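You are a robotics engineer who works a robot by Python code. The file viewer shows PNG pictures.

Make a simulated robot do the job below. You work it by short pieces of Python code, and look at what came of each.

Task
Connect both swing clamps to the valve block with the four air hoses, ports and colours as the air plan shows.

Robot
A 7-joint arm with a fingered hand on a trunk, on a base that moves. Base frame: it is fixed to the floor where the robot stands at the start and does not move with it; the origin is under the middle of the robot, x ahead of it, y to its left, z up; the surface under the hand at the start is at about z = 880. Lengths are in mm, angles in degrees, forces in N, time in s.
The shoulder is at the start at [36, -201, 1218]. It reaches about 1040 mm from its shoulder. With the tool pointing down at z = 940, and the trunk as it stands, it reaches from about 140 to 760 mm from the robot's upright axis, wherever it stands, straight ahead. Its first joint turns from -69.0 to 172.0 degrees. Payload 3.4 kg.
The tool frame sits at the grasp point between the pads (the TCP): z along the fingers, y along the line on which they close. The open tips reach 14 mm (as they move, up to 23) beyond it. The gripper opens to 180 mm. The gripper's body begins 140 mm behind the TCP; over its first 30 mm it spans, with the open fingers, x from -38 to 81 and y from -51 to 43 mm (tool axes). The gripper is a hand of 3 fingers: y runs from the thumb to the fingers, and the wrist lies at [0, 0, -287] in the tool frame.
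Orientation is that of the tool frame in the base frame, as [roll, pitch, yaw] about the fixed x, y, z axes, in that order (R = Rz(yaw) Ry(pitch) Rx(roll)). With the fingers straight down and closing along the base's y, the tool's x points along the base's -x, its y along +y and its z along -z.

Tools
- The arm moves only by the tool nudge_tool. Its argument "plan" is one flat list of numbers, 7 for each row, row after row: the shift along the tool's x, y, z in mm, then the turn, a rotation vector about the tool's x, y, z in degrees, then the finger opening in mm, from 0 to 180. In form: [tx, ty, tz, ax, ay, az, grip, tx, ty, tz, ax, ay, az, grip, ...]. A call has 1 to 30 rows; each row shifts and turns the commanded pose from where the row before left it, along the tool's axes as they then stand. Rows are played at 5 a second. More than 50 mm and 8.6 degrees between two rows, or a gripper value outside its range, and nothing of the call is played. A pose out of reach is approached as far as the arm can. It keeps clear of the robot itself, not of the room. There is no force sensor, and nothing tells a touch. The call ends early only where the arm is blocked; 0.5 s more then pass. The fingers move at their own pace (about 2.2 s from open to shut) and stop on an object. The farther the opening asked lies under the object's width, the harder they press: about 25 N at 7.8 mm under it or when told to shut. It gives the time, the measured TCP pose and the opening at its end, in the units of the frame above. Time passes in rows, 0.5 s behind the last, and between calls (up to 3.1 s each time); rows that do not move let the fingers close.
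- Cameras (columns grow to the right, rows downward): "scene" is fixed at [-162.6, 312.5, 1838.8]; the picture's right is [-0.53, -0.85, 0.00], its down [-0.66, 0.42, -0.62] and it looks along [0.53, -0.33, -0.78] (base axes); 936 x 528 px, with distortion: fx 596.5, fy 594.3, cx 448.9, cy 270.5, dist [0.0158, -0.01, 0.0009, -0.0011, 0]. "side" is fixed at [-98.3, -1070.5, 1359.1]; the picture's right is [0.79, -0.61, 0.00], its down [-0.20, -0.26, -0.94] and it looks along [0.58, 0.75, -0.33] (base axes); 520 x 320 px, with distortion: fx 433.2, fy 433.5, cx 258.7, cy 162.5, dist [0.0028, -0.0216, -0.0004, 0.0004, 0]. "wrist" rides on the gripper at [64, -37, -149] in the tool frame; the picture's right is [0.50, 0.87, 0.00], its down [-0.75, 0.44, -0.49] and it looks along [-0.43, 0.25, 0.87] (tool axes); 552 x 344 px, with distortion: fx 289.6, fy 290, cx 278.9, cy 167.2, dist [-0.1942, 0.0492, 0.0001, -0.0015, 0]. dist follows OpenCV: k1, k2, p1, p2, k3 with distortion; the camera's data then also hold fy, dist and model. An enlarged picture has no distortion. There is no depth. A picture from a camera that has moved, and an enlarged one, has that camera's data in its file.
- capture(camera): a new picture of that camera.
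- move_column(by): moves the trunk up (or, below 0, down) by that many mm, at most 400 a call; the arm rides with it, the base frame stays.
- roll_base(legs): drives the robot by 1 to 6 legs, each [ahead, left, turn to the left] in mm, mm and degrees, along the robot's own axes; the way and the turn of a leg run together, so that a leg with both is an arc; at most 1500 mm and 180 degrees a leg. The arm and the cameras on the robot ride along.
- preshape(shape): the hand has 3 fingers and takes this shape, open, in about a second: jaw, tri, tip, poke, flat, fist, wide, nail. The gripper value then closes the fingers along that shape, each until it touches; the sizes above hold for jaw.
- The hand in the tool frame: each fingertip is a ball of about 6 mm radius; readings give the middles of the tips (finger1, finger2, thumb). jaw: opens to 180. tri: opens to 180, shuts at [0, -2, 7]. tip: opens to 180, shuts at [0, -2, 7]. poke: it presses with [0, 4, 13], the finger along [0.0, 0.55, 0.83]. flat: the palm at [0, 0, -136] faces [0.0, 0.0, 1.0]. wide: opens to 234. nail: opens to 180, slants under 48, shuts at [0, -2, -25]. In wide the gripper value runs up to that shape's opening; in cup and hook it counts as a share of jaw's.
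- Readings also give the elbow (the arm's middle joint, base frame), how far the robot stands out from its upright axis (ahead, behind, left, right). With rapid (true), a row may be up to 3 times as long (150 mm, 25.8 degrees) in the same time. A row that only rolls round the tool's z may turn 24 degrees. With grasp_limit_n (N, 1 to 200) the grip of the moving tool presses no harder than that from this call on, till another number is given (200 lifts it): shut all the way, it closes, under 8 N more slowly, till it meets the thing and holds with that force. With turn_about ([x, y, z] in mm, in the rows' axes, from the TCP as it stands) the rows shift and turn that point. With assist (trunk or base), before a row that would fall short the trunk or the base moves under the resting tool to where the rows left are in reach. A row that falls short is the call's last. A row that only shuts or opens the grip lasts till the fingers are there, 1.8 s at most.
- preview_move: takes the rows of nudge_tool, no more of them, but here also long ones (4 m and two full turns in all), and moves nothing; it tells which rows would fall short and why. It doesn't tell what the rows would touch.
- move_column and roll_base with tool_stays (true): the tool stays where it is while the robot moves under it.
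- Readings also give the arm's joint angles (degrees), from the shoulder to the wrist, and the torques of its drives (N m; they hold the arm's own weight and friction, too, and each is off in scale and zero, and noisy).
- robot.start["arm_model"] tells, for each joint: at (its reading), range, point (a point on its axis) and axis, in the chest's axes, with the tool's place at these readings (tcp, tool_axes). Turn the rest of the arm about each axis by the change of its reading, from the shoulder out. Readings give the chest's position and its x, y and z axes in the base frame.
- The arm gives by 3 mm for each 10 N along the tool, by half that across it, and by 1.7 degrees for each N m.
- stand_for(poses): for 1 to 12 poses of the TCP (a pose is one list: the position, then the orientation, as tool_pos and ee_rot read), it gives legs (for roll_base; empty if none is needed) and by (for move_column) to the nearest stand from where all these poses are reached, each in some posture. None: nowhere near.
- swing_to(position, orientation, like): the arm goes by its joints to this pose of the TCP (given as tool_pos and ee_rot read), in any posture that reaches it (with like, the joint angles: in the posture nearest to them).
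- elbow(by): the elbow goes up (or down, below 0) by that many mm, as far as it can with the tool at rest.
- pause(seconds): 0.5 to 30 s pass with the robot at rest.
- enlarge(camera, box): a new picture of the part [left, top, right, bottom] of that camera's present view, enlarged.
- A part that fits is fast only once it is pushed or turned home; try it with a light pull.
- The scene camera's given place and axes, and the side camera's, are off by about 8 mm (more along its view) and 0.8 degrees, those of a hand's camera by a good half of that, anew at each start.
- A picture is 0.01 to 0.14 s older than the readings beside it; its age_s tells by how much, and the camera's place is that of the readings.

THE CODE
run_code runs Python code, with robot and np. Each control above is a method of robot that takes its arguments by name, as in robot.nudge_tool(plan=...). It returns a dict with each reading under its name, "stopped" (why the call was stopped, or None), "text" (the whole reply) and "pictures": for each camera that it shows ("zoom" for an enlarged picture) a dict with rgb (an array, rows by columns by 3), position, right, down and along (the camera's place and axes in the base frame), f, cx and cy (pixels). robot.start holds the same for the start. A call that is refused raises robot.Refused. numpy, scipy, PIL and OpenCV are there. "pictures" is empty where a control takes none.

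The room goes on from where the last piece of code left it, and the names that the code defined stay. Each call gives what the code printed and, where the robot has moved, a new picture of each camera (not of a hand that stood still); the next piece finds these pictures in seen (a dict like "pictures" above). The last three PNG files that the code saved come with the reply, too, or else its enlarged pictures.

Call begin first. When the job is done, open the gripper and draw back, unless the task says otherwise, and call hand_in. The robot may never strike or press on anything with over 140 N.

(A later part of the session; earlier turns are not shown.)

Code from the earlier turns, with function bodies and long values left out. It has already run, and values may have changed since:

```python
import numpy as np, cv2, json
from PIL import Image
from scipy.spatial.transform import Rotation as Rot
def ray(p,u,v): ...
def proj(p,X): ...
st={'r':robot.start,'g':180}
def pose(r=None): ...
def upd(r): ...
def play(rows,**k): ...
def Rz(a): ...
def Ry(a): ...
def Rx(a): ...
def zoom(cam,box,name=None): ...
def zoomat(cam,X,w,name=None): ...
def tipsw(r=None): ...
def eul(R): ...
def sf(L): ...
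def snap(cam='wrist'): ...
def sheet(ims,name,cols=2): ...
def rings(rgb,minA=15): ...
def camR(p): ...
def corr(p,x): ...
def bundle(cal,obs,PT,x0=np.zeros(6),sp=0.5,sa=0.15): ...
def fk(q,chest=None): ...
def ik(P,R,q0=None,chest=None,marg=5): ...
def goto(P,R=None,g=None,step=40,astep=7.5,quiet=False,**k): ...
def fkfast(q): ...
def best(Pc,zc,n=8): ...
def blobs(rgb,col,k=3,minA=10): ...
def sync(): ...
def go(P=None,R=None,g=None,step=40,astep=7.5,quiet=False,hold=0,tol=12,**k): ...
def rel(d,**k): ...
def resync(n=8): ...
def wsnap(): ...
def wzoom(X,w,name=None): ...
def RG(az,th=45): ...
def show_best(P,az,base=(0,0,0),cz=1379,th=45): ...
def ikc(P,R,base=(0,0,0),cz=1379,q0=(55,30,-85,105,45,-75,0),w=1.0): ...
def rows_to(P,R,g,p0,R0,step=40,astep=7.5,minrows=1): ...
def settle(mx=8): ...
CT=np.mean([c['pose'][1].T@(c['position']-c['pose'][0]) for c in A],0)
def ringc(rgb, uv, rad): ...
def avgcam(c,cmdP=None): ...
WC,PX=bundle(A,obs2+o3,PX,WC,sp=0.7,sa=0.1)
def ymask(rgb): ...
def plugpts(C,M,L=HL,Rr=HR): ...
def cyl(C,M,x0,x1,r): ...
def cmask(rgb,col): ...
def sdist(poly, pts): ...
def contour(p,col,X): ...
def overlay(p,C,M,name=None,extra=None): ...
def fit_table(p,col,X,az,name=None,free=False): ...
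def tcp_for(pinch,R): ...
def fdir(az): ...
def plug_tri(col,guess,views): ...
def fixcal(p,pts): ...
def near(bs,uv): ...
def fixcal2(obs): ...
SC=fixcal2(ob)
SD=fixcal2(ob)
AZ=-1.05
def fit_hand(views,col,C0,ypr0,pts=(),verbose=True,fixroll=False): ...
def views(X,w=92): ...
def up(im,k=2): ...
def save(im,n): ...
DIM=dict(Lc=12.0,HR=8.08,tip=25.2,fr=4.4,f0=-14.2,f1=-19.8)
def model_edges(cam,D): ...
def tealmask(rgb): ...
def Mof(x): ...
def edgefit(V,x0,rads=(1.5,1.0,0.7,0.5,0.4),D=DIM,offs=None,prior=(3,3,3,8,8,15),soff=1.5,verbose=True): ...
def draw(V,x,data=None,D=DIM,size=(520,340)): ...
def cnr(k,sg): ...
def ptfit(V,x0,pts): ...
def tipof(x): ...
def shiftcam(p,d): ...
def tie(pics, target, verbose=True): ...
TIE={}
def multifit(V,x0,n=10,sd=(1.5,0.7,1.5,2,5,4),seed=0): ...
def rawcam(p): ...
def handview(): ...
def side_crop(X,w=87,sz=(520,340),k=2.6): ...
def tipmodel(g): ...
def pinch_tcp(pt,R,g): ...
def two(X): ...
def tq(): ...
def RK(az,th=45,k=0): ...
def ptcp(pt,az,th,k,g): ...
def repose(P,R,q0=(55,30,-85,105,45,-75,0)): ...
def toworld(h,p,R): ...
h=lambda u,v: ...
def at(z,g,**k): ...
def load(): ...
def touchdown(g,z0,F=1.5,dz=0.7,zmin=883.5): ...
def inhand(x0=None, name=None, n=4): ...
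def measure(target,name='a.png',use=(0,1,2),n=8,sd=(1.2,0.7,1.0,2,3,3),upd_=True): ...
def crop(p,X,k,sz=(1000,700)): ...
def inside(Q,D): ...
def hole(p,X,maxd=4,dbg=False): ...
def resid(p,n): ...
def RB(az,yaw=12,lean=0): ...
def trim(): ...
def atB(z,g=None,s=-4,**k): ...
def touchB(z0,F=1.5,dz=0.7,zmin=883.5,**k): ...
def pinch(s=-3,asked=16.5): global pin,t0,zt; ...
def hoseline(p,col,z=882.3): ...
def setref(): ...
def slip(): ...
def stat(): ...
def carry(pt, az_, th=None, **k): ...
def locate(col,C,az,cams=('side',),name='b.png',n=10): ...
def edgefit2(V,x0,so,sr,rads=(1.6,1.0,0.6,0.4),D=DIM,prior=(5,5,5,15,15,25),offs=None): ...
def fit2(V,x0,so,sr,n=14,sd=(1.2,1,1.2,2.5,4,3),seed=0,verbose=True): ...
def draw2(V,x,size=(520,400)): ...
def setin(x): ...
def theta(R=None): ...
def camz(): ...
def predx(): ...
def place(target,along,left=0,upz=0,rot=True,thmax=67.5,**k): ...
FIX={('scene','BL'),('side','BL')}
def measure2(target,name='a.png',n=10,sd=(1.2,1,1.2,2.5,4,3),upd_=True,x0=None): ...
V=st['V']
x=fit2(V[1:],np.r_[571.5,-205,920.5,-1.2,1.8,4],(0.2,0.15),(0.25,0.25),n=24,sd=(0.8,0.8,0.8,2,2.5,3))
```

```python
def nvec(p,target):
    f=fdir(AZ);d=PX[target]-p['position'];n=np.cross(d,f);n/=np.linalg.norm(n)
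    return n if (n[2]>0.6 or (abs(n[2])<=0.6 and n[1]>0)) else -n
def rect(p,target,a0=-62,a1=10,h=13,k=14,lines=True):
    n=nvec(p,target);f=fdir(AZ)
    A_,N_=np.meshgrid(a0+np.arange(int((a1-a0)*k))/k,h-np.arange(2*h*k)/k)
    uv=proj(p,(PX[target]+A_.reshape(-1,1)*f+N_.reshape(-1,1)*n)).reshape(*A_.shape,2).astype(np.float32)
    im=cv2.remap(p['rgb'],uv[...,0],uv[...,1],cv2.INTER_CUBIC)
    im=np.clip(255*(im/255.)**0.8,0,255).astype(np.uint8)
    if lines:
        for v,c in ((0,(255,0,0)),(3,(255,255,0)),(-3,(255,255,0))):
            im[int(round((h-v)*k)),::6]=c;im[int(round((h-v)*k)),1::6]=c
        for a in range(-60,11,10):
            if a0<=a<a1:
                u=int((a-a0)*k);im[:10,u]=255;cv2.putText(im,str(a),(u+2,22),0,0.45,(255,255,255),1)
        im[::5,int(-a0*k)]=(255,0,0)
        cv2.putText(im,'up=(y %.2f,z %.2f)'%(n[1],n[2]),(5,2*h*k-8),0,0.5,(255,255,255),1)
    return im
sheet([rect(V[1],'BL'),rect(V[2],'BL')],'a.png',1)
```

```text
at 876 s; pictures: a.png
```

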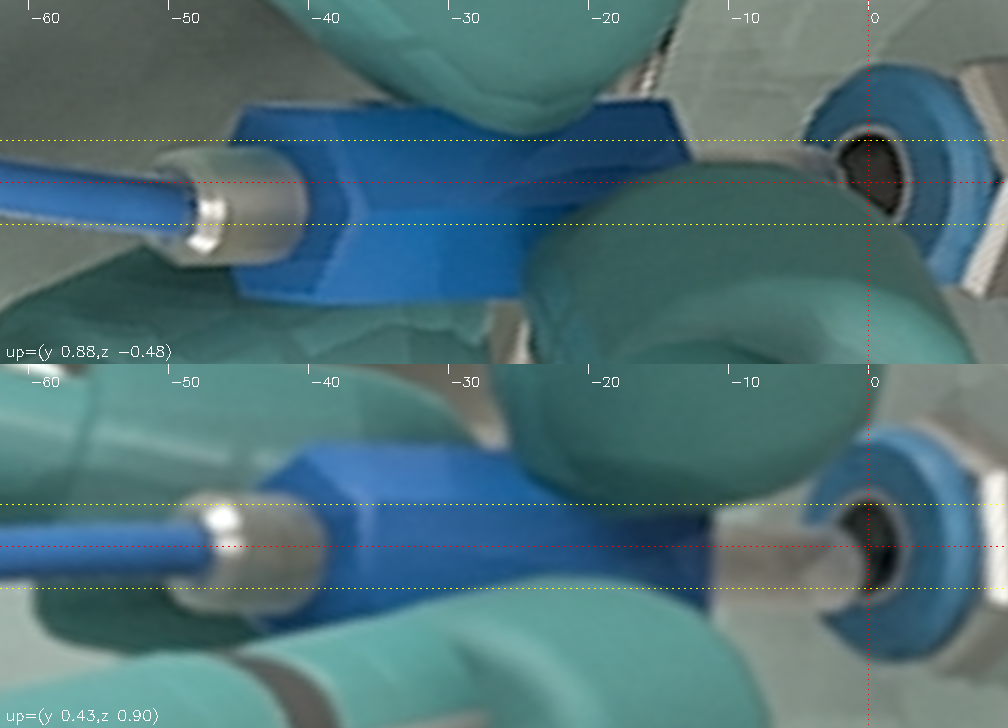

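```python
TIE['scene','BL']=TIE['scene','BL']-0.6*nvec(V[1],'BL')
def perr(n=3):
    es=[]
    for i in range(n):
        upd(robot.pause(seconds=0.5));es.append(pose()[0]-st['cmd'][0])
    return np.mean(es,0)
def views(target,name='a.png',**k):
    V=[]
    for cam,cc,w in (('scene',SC,156),('side',SD,87)):
        z=corr(zoomat(cam,PX[target]-20*fdir(AZ),w),cc);V.append(shiftcam(z,TIE[cam,target]))
    st['V2']=V;ims=[rect(p,target,**k) for p in V]
    if name: sheet(ims,name,1)
    return ims
def lat(s1,s2,target):
    # sideways offset from the two readings (scene, side), base axes
    N=np.array([nvec(p,target) for p in st['V2']]+[fdir(AZ)]);return np.linalg.solve(N,[s1,s2,0])
e0=perr();print(e0)
# plug as measured, tied to the pose as read
tip=PX['BL']+Rz(AZ)@[-3.6,-2.1,-0.9];x=np.r_[0,0,0,-0.6,1.9,4];x[:3]=tip-Mof(x)[:,0]*26
setin(x);st['e0']=e0
def fwd(target,a,left=0,upz=0,e=None,**k):
    e=st['e0'] if e is None else e
    d=Rz(-AZ)@(st['e0']-e)
    k.setdefault('step',1.5);k.setdefault('quiet',True);k.setdefault('hold',2)
    return place(target,a,left+d[1],upz+d[2],rot=False,**k)
fwd('BL',-14,step=3);print(perr())
for a in (-11,-8):
    fwd('BL',a);e=perr();print(a,e)
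for a in (-5.5,-3):
    fwd('BL',a,e=e);e=perr();print(a,e)
views('BL');
```

```text
[-0.8  1.   0.6]
[-0.3  1.8 -1.6]
-11 [-2.   1.8 -0.2]
-8 [-1.3  1.1  0.5]
-5.5 [-1.1  2.4  0.5]
-3 [-1.5  1.  -0.4]
at 891 s; pictures: scene, wrist, side, a.png
```

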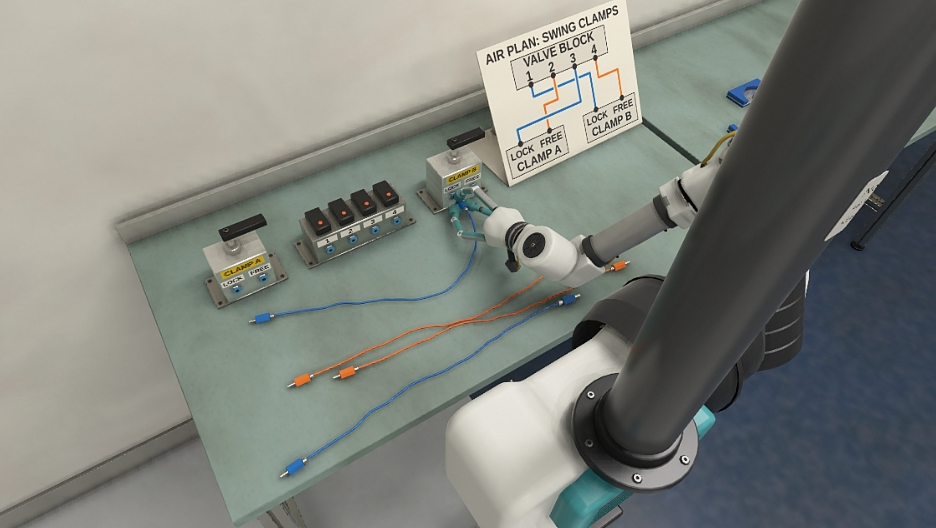

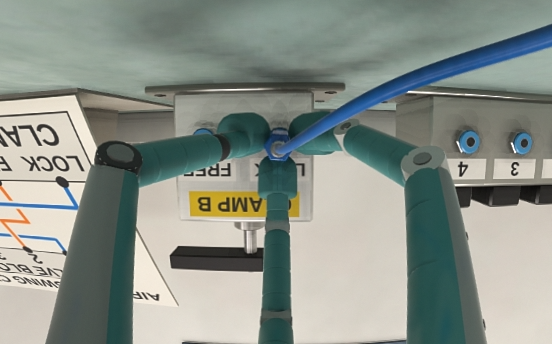

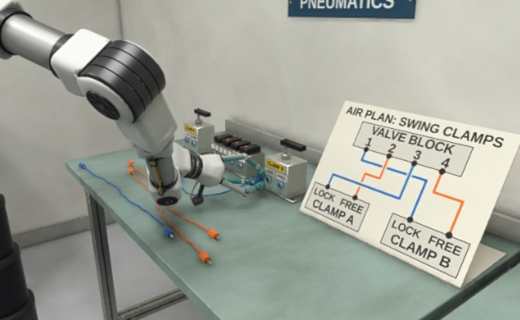

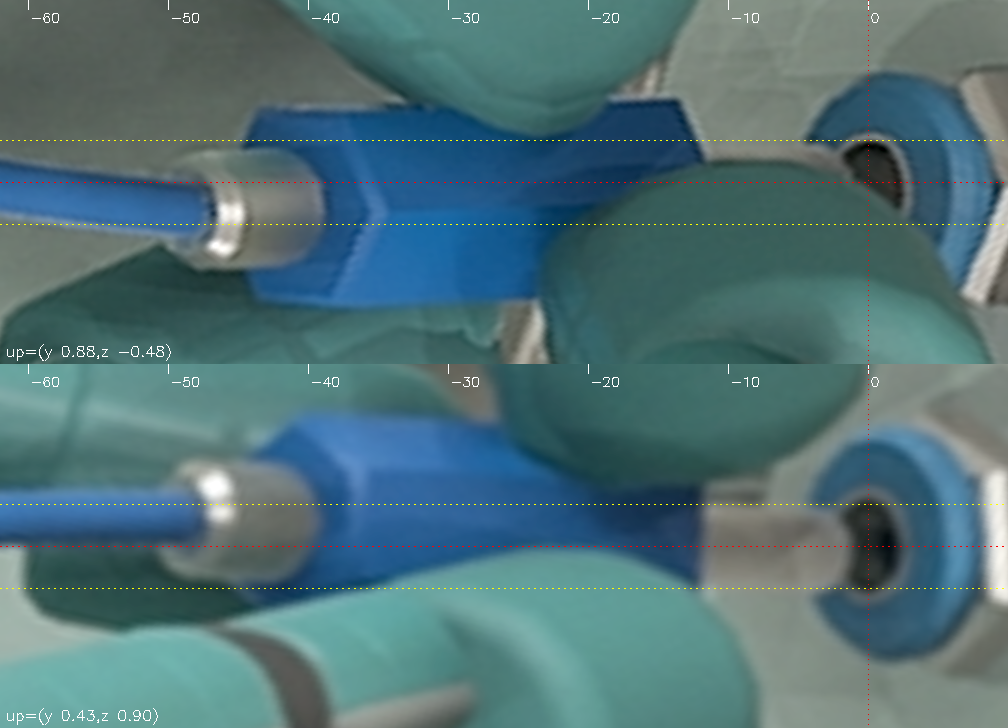

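```python
f=fdir(AZ)
rel(lat(0.9,0.2,'BL')+1.5*f,hold=3,quiet=True);t0=tq();ims=views('BL',None,a0=-52,k=10)
rel(2*f,hold=3,quiet=True,step=1);print(load());ims+=views('BL',None,a0=-52,k=10)
if np.linalg.norm(load())<2:
    rel(1.5*f,hold=3,quiet=True,step=1);print(load());ims+=views('BL',None,a0=-52,k=10)
sheet(ims,'a.png',2)
```

```text
[-0.6 -0.4 -0.2]
[-1.6 -0.5  0.2]
at 895 s; pictures: scene, wrist, side, a.png
```

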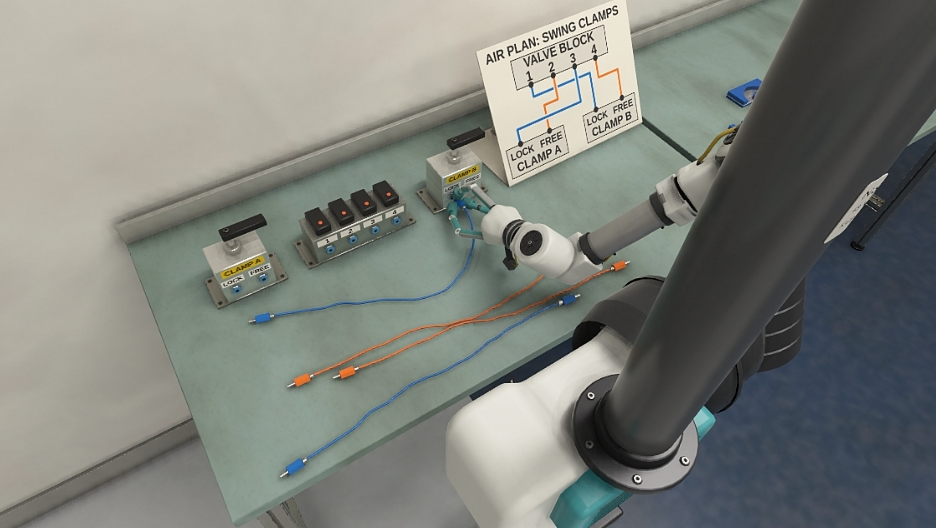

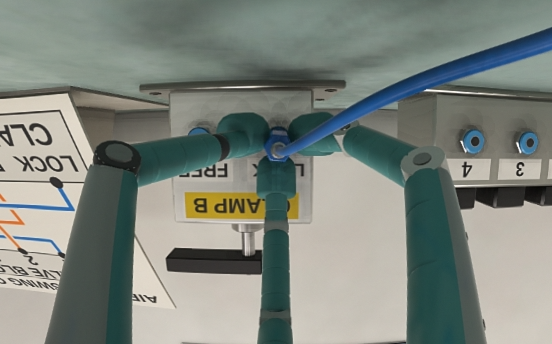

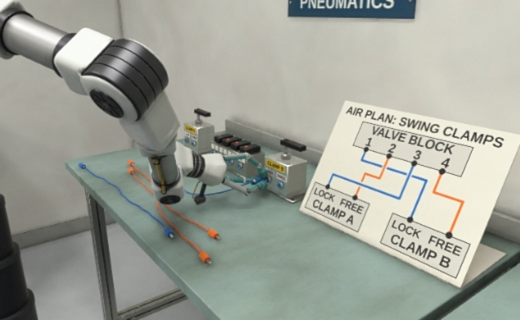

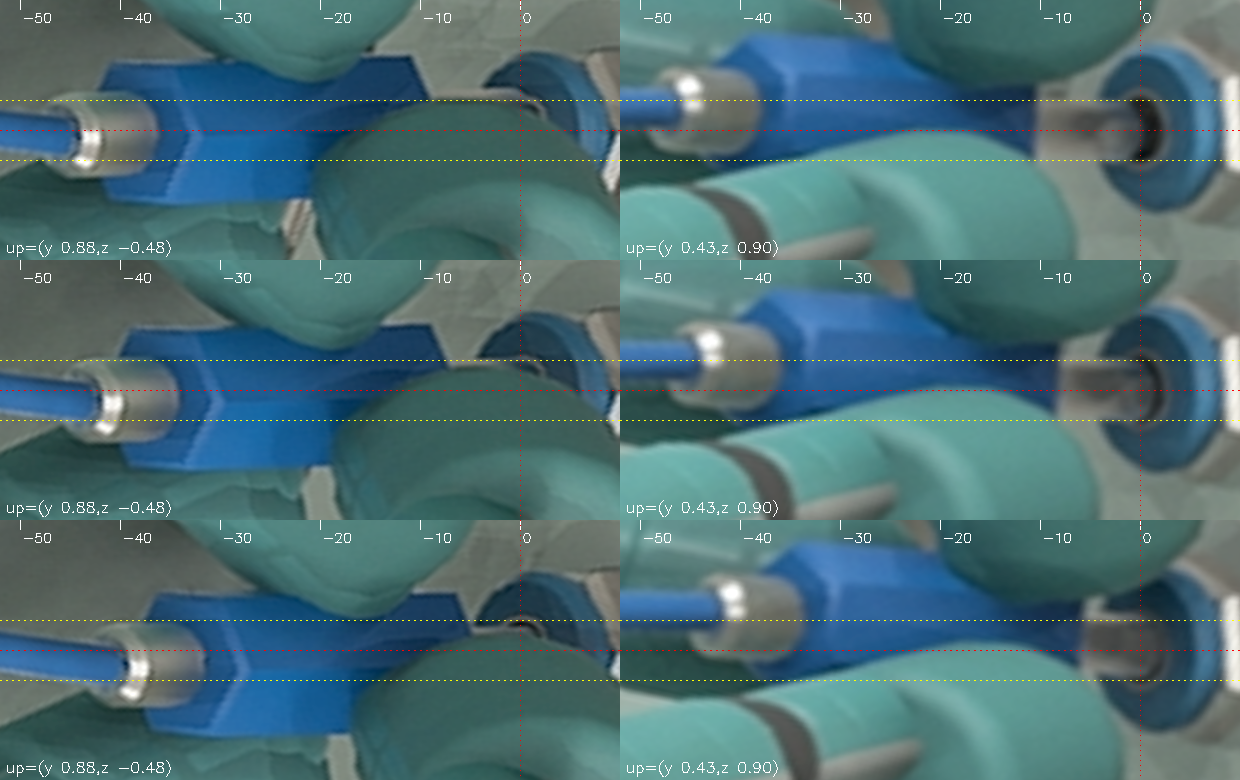

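```python
ims=[]
for i,d in enumerate(([0,0.5,-0.7],[0,0,-0.5],[0,0,0],[0,0,0])):
    rel(2*f+d,hold=3,quiet=True,step=1);L=load();print(i,L,st['r']['finger_gap']);ims+=views('BL',None,a0=-52,k=10)
    if np.linalg.norm(L)>9: break
sheet(ims,'a.png',2)
```

```text
0 [-3.3 -0.6  2.2] 13.8
1 [-5.9 -0.3  3.2] 13.8
2 [-4.8 -1.   2.8] 13.8
3 [-8.1 -1.2  3.2] 13.9
at 902 s; pictures: scene, wrist, side, a.png
```

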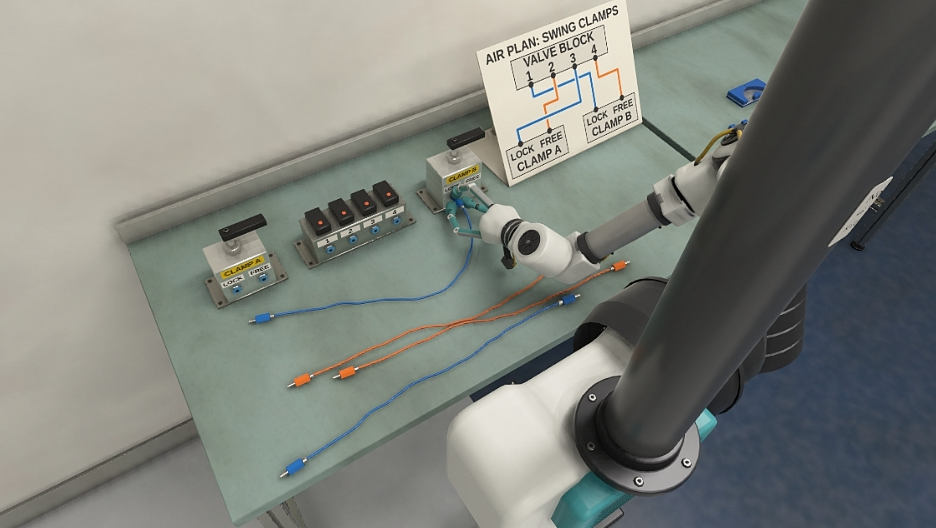

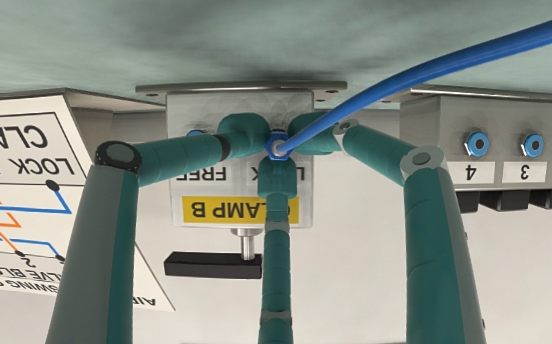

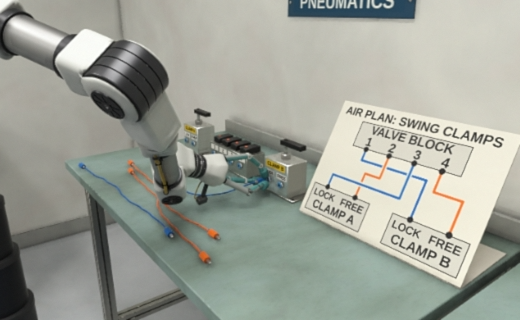

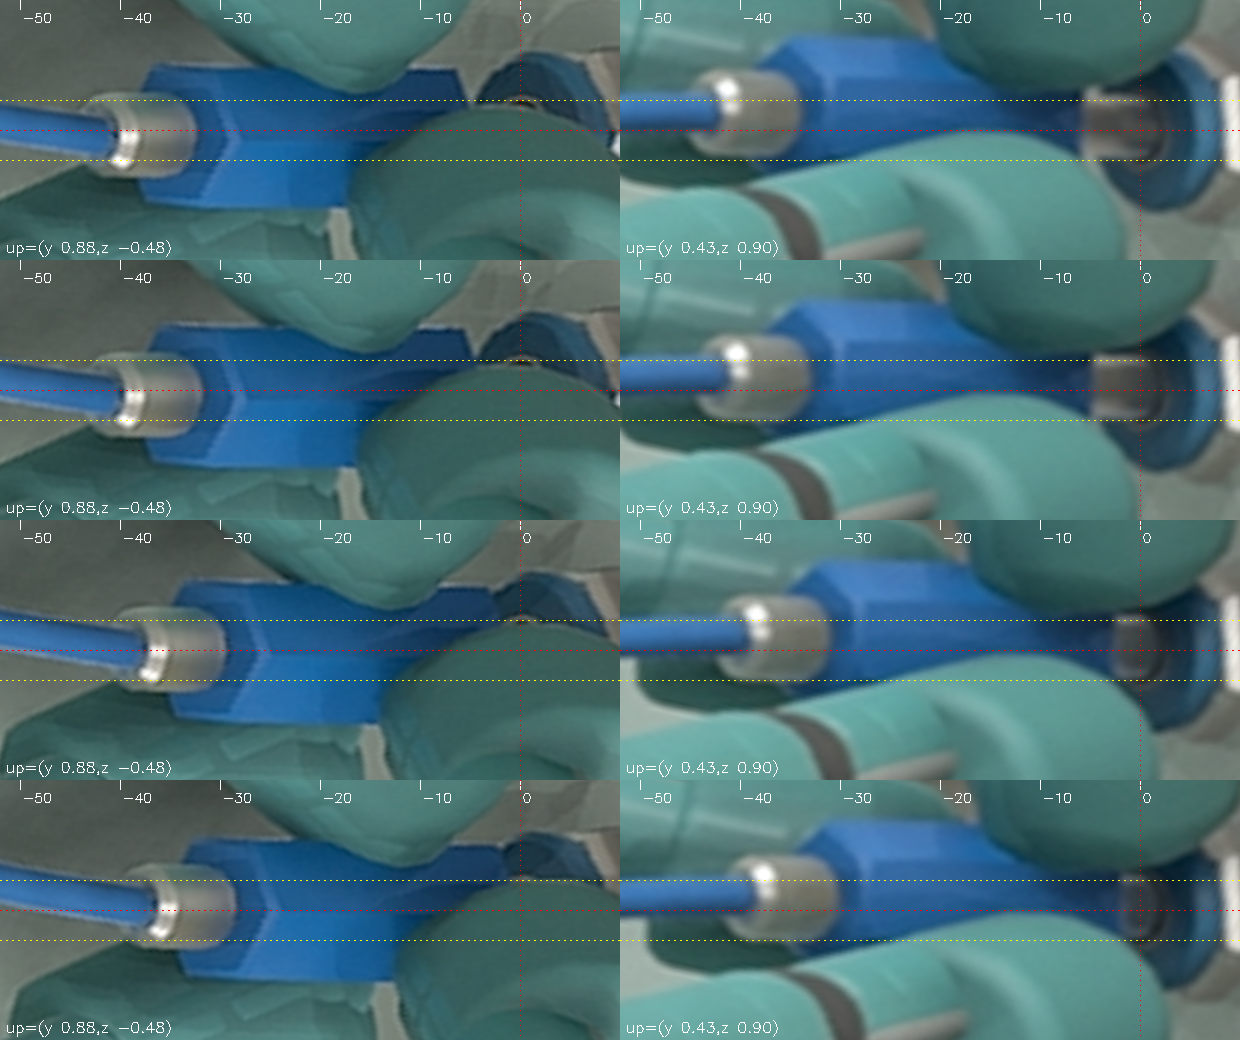

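```python
go(hold=4,quiet=True,grasp_limit_n=22);print(load(),st['r']['finger_gap'])
ims=[]
for i,d in enumerate(([0,0,0],[0,0,0],[0,0,0],[0,0,0])):
    rel(2*f+d,hold=3,quiet=True,step=1);L=load();print(i,L,st['r']['finger_gap'],st['r']['fingertips']);ims+=views('BL',None,a0=-52,k=10)
    if np.linalg.norm(L)>20: break
sheet(ims,'a.png',2)
```

```text
[-6.8 -1.5  3. ] 14.5
0 [-9.6 -1.5  3.7] 14.5 [[8.6, 7.1, 5.7], [-8.3, 5.4, 5.1], [-0.9, -9.7, 6.3]]
1 [-12.9  -0.3   3.8] 15.0 [[8.6, 7.1, 5.7], [-7.7, 4.0, 4.7], [-0.9, -9.7, 6.3]]
2 [-15.8  -0.8   4.3] 15.5 [[8.6, 7.1, 5.7], [-7.7, 4.0, 4.7], [-0.5, -10.4, 4.6]]
3 [-16.7  -2.2   4.1] 15.6 [[8.4, 6.1, 6.4], [-7.2, 3.7, 4.7], [0.1, -11.7, 5.9]]
at 912 s; pictures: scene, wrist, side, a.png
```

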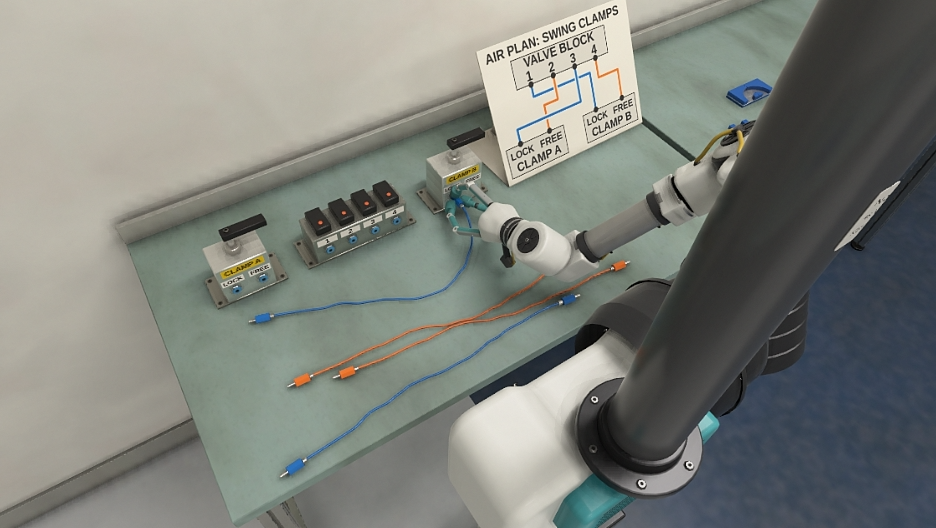

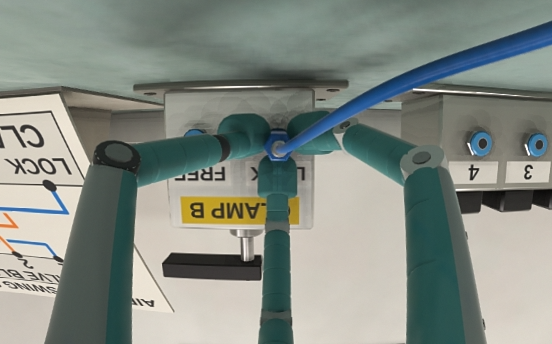

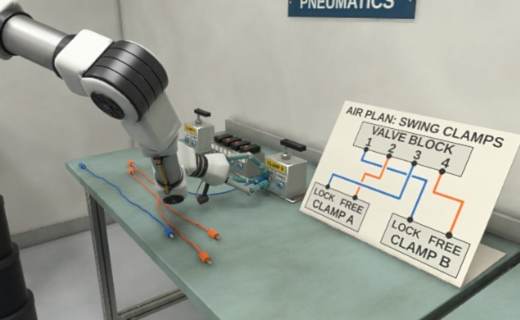

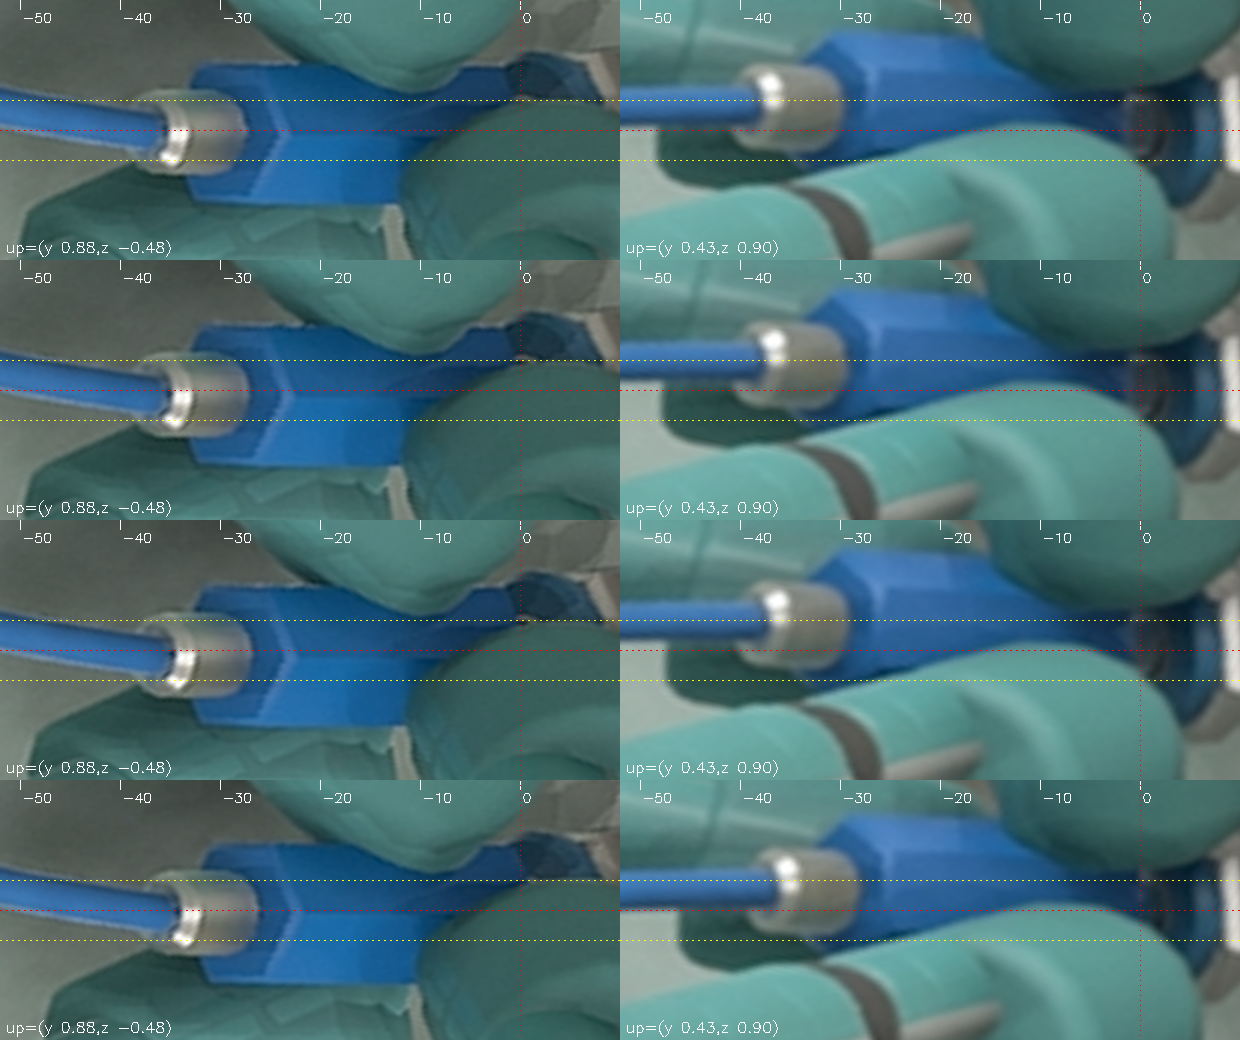

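```python
ims=[]
for i,d in enumerate(([0,0,-1.2],[0,0,-1.0],[1.5,0,0],[1.5,0,0])):
    rel(d,hold=3,quiet=True,step=1);L=load();print(i,L,st['r']['finger_gap'],st['r']['fingertips']);ims+=views('BL',None,a0=-52,k=10)
    if np.linalg.norm(L)>24: break
sheet(ims,'a.png',2)
```

```text
0 [-16.8  -2.3   5.4] 15.6 [[8.4, 7.4, 6.3], [-7.2, 3.7, 4.7], [0.1, -11.7, 5.9]]
1 [-11.8  -1.3   5.9] 15.8 [[8.4, 7.4, 6.3], [-7.9, 4.1, 5.2], [0.1, -11.7, 5.9]]
2 [-14.3  -0.7   5.9] 15.8 [[8.4, 7.4, 6.3], [-6.8, 4.1, 4.5], [0.1, -11.7, 5.9]]
3 [-16.8  -0.9   7.4] 15.8 [[8.4, 7.4, 6.3], [-6.8, 4.1, 4.5], [0.1, -11.7, 5.9]]
at 916 s; pictures: scene, wrist, side, a.png
```

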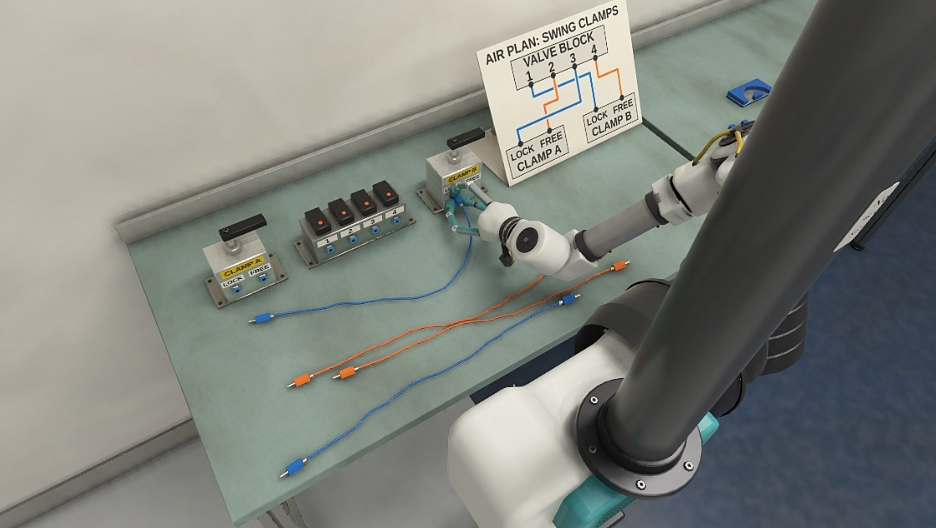

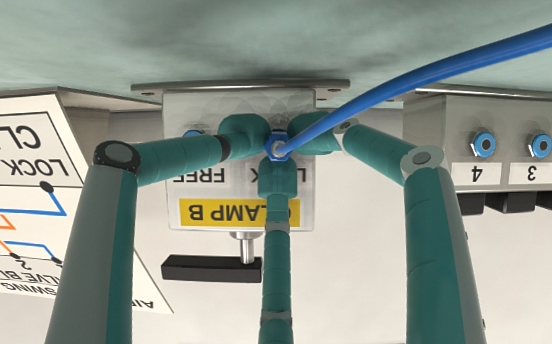

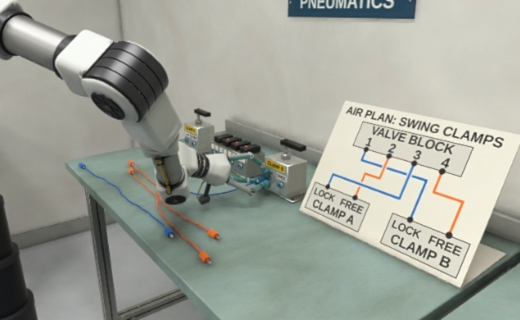

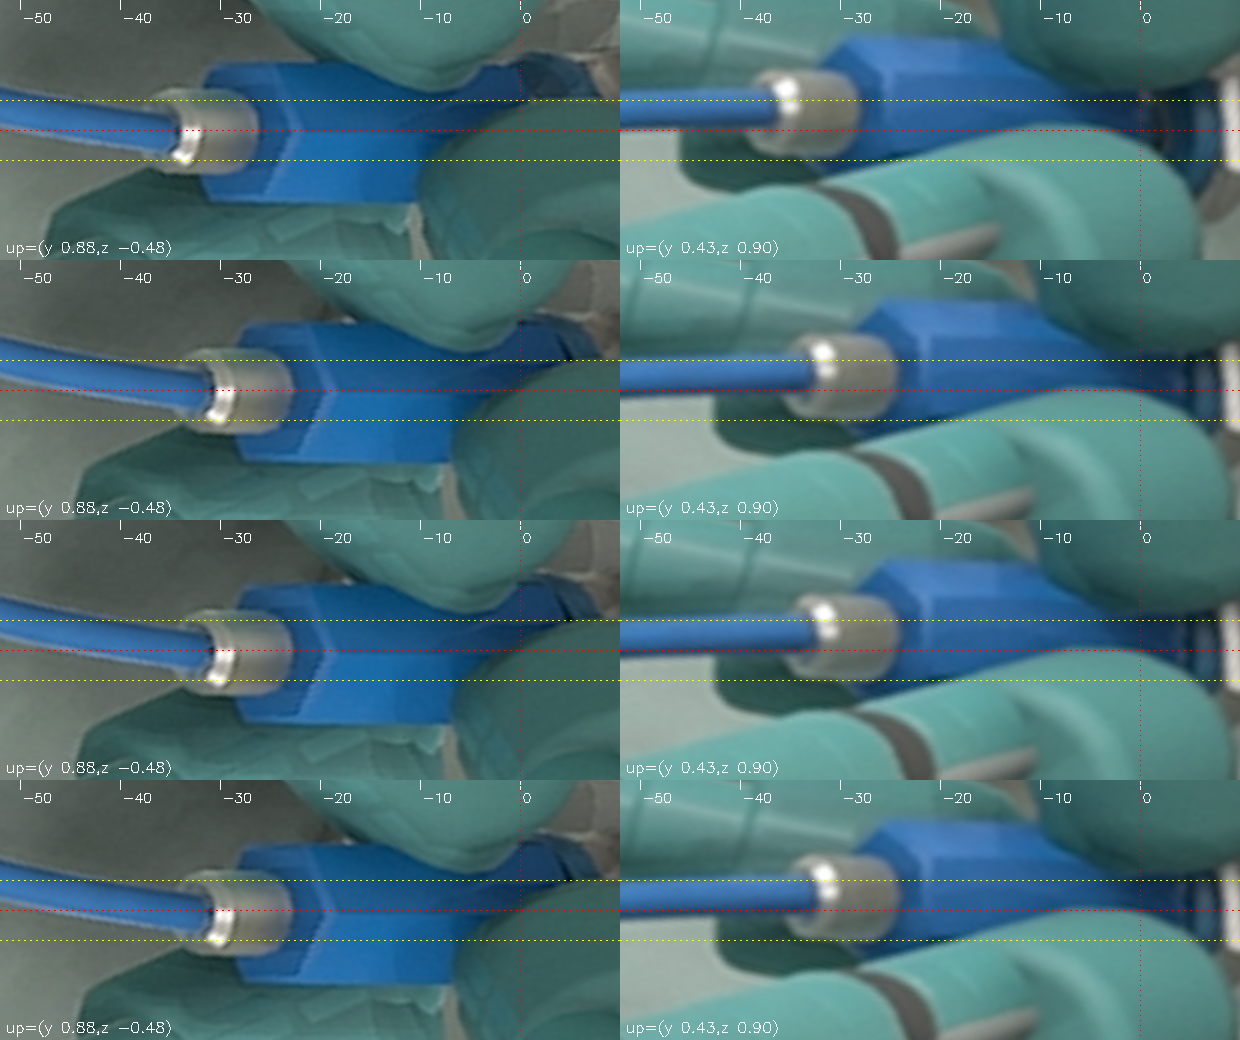

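```python
ims=[]
for i,d in enumerate(([3,0,0],[-9,0,1.5],[-4,0,0],[-2,0,0])):
    rel(Rz(AZ)@d,hold=3,quiet=True,step=1.5);L=load();print(i,L,st['r']['finger_gap'],st['r']['fingertips']);ims+=views('BL',None,a0=-52,k=10)
    if L[0]>5: break
sheet(ims,'a.png',2)
```

```text
0 [-21.9  -1.6   8.1] 16.0 [[8.8, 5.8, 6.2], [-6.8, 4.1, 4.5], [0.1, -11.7, 5.9]]
1 [-3.1 -1.1  1.2] 15.3 [[8.4, 7.1, 5.8], [-6.8, 4.1, 4.5], [0.1, -11.7, 5.9]]
2 [4.  0.2 0.4] 14.7 [[8.4, 7.1, 5.8], [-6.8, 4.1, 4.5], [0.1, -11.7, 5.9]]
3 [ 5.2 -0.3  0.9] 14.7 [[8.4, 7.1, 5.8], [-6.8, 4.1, 4.5], [0.1, -11.7, 5.9]]
at 924 s; pictures: scene, wrist, side, a.png
```

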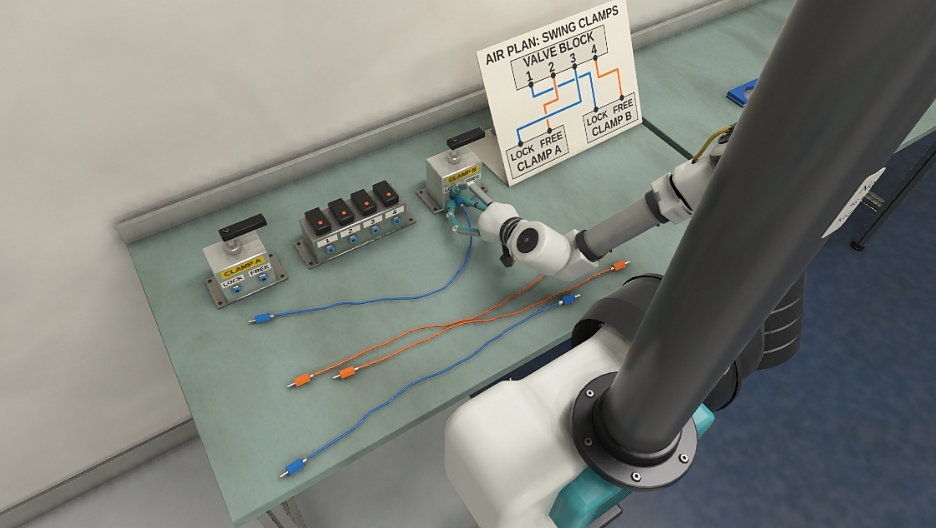

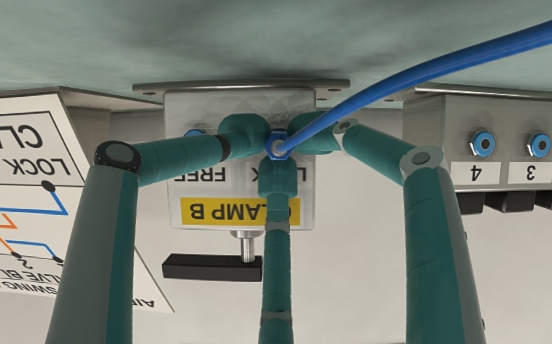

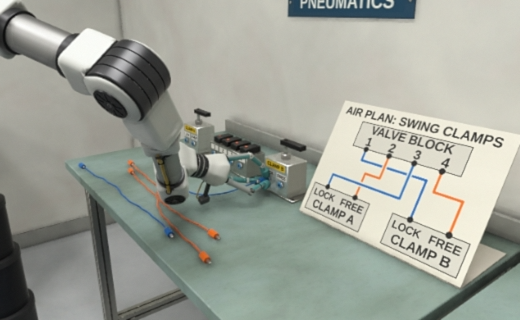

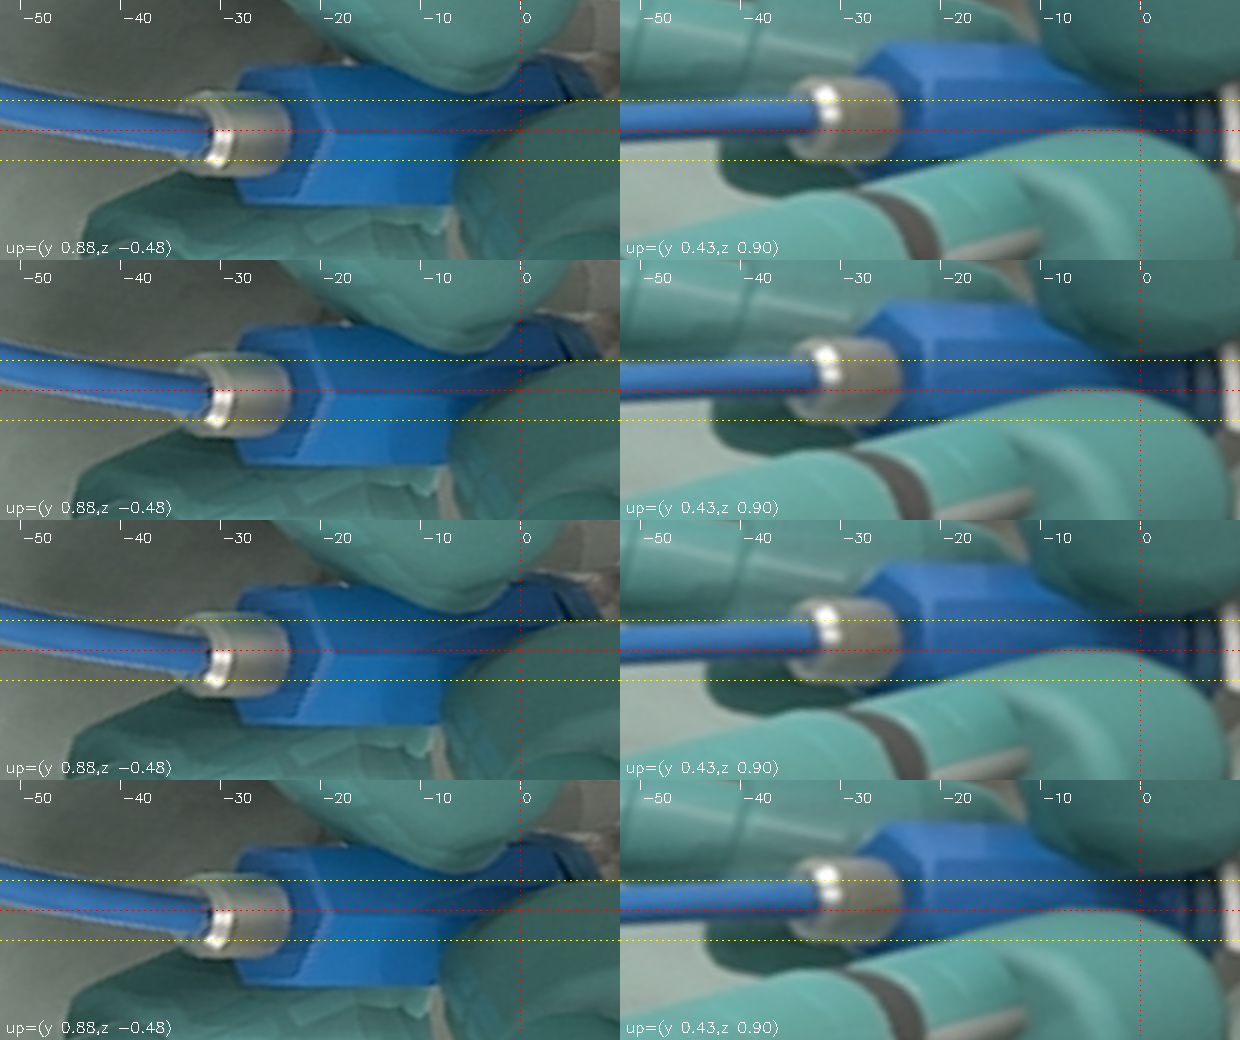

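```python
rel(3.5*f,hold=2,quiet=True);print(load())
go(g=27,hold=4,quiet=True);print(load(),st['r']['finger_gap'])
rel(-10*f,g=32,step=4,quiet=True,hold=1);print(load())
rel(-12*f+[0,0,35],step=8,quiet=True);print(load())
rel(-20*f+[0,0,45],step=15,hold=2)
views('BL')
sheet([crop(corr(zoomat('side',PX['BL'],87),SD),PX['BL']-[10,0,0],3,(700,450))['rgb'],crop(corr(zoomat('scene',PX['BL'],156),SC),PX['BL']-[10,0,0],2.4,(700,450))['rgb']],'b.png')
```

```text
[ 0.8 -1.   2.5]
[ 0.1  0.2 -0. ] 25.9
[ 1.9  0.4 -0.9]
[ 1.5 -0.5 -0.6]
at [ 542.1 -204.3 1004.5] err [-0.6  0.2  0.5] [-0.1  0.1  0.2] q [  70.   70. -120.  118.  -32.  -56.   62.] gap 30.0
at 932 s; pictures: scene, wrist, side, a.png, b.png
```

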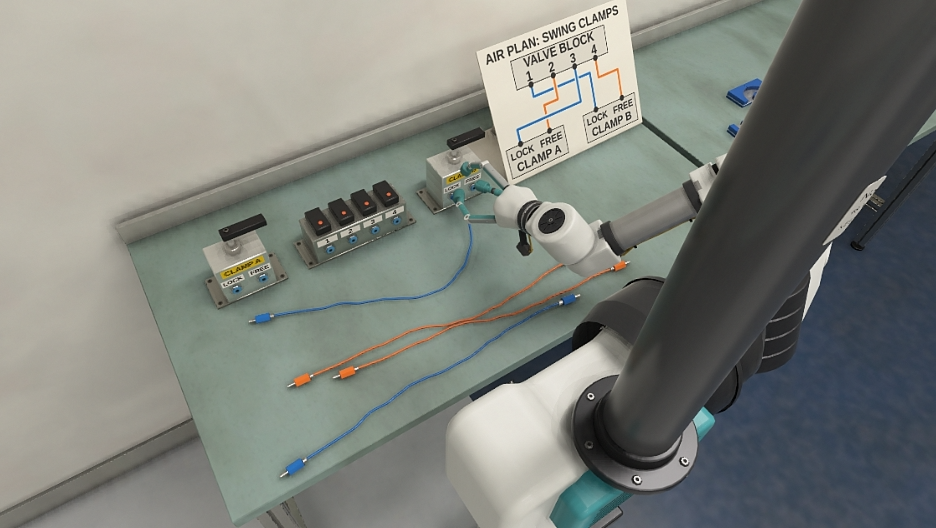

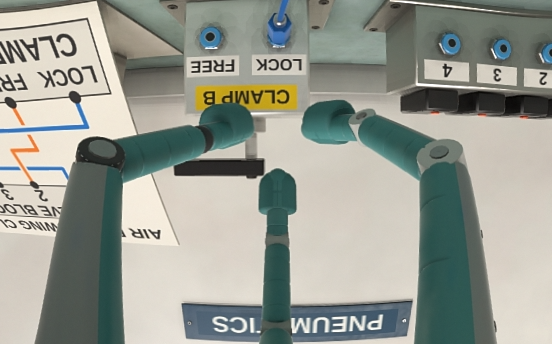

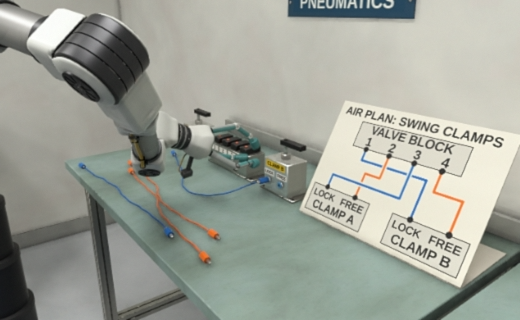

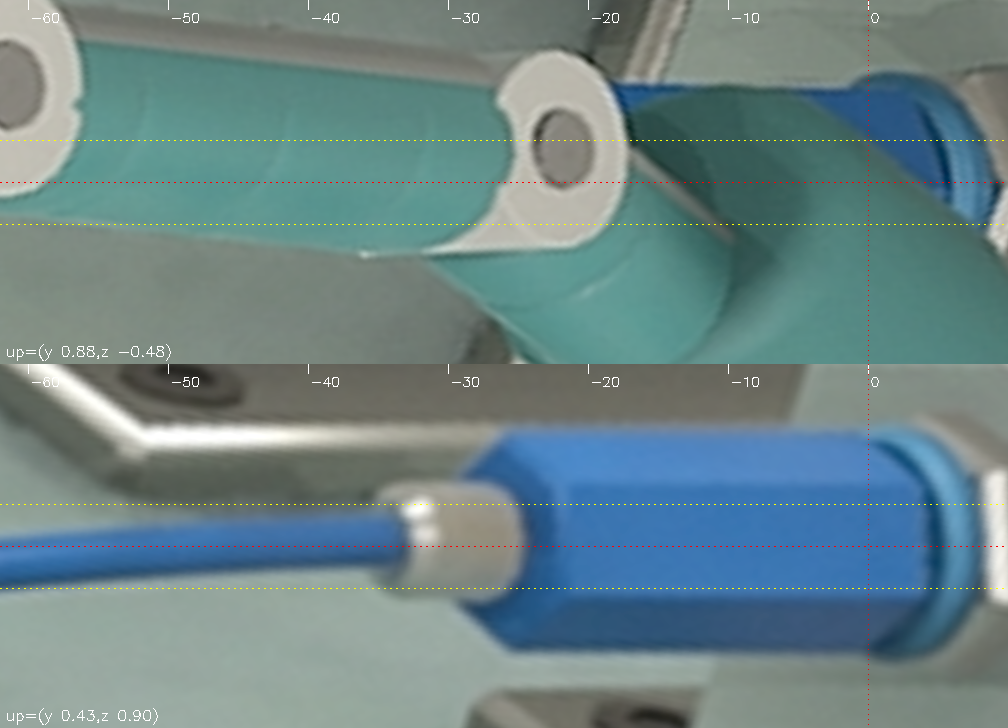

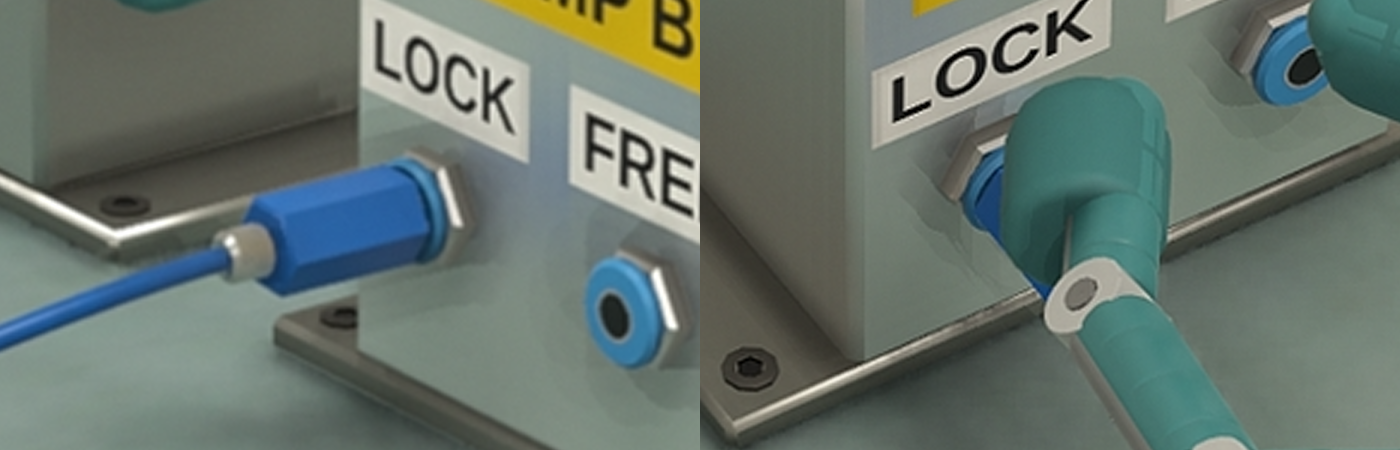

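```python
w=wsnap();P,R=pose()
def kn(uv,ang):
    o,d=ray(w,*uv);o=R.T@(o-P);d=R.T@d;u=np.array([np.cos(np.radians(ang)),np.sin(np.radians(ang)),0]);n=np.cross([0,0,1],u)
    t=-(o@n)/(d@n);X=o+t*d;return round(X@u,1),round(X[2],1),round(t)
for ang in (30,150,270):
    print(ang,[kn(uv,ang) for uv in ((100,165),(212,137),(235,125),(441,165),(362,128),(320,122))])
print(st['r']['fingertips'])
print('g15',[kn(uv,a) for uv,a in (((117,168),30),((225,147),30),((424,170),270),((117,168),270),((225,147),270),((424,170),30))])
sc=corr(robot.capture(camera='scene')['pictures']['scene'],SC)
def topmap(name='a.png',x0=200,x1=680,y0=-470,y1=440,k=1.3,z=882,box=None):
    p=corr(robot.capture(camera='scene')['pictures']['scene'],SC) if box is None else corr(zoom('scene',box),SC)
    Y,X=np.meshgrid(y1-np.arange(int((y1-y0)*k))/k,x1-np.arange(int((x1-x0)*k))/k)
    uv=proj(p,np.stack([X.ravel(),Y.ravel(),np.full(X.size,z)],1)).reshape(*X.shape,2).astype(np.float32)
    im=cv2.remap(p['rgb'],uv[...,0],uv[...,1],cv2.INTER_CUBIC)
    for x_ in range(int(np.ceil(x0/50)*50),x1,50):
        v=int((x1-x_)*k);im[min(v,im.shape[0]-1),::8]=255;cv2.putText(im,str(x_),(2,v-2),0,0.4,(255,255,0),1)
    for y_ in range(int(np.ceil(y0/50)*50),y1,50):
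        u=int((y1-y_)*k);im[::8,min(u,im.shape[1]-1)]=255;cv2.putText(im,str(y_),(u+2,12),0,0.4,(255,255,0),1)
    Image.fromarray(im).save(name);return p
topmap(box=[180,160,700,500]);
```

```text
30 [(np.float64(-518.0), np.float64(436.0), 805), (np.float64(-70.0), np.float64(96.1), 270), (np.float64(-43.8), np.float64(92.2), 257), (np.float64(60.5), np.float64(-69.0), 99), (np.float64(45.3), np.float64(-21.7), 136), (np.float64(27.6), np.float64(7.8), 163)]
150 [(np.float64(-70.8), np.float64(-140.5), 4), (np.float64(-68.8), np.float64(-135.4), 9), (np.float64(-67.5), np.float64(-131.2), 13), (np.float64(-74.0), np.float64(-146.0), -4), (np.float64(-75.0), np.float64(-149.6), -7), (np.float64(-77.7), np.float64(-157.0), -15)]
270 [(np.float64(62.3), np.float64(-71.2), 100), (np.float64(34.7), np.float64(-20.6), 138), (np.float64(26.6), np.float64(4.3), 161), (np.float64(-331.5), np.float64(276.2), 560), (np.float64(-114.2), np.float64(173.2), 355), (np.float64(-42.8), np.float64(98.5), 261)]
[[19.1, 11.0, 6.6], [-19.1, 10.9, 6.9], [0.1, -22.1, 7.7]]
g15 [(np.float64(-310.6), np.float64(244.8), 525), (np.float64(-45.9), np.float64(50.8), 220), (np.float64(-214.3), np.float64(159.9), 397), (np.float64(57.5), np.float64(-68.9), 100), (np.float64(27.3), np.float64(-23.7), 135), (np.float64(55.1), np.float64(-67.6), 99)]
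at 932 s; pictures: a.png
```

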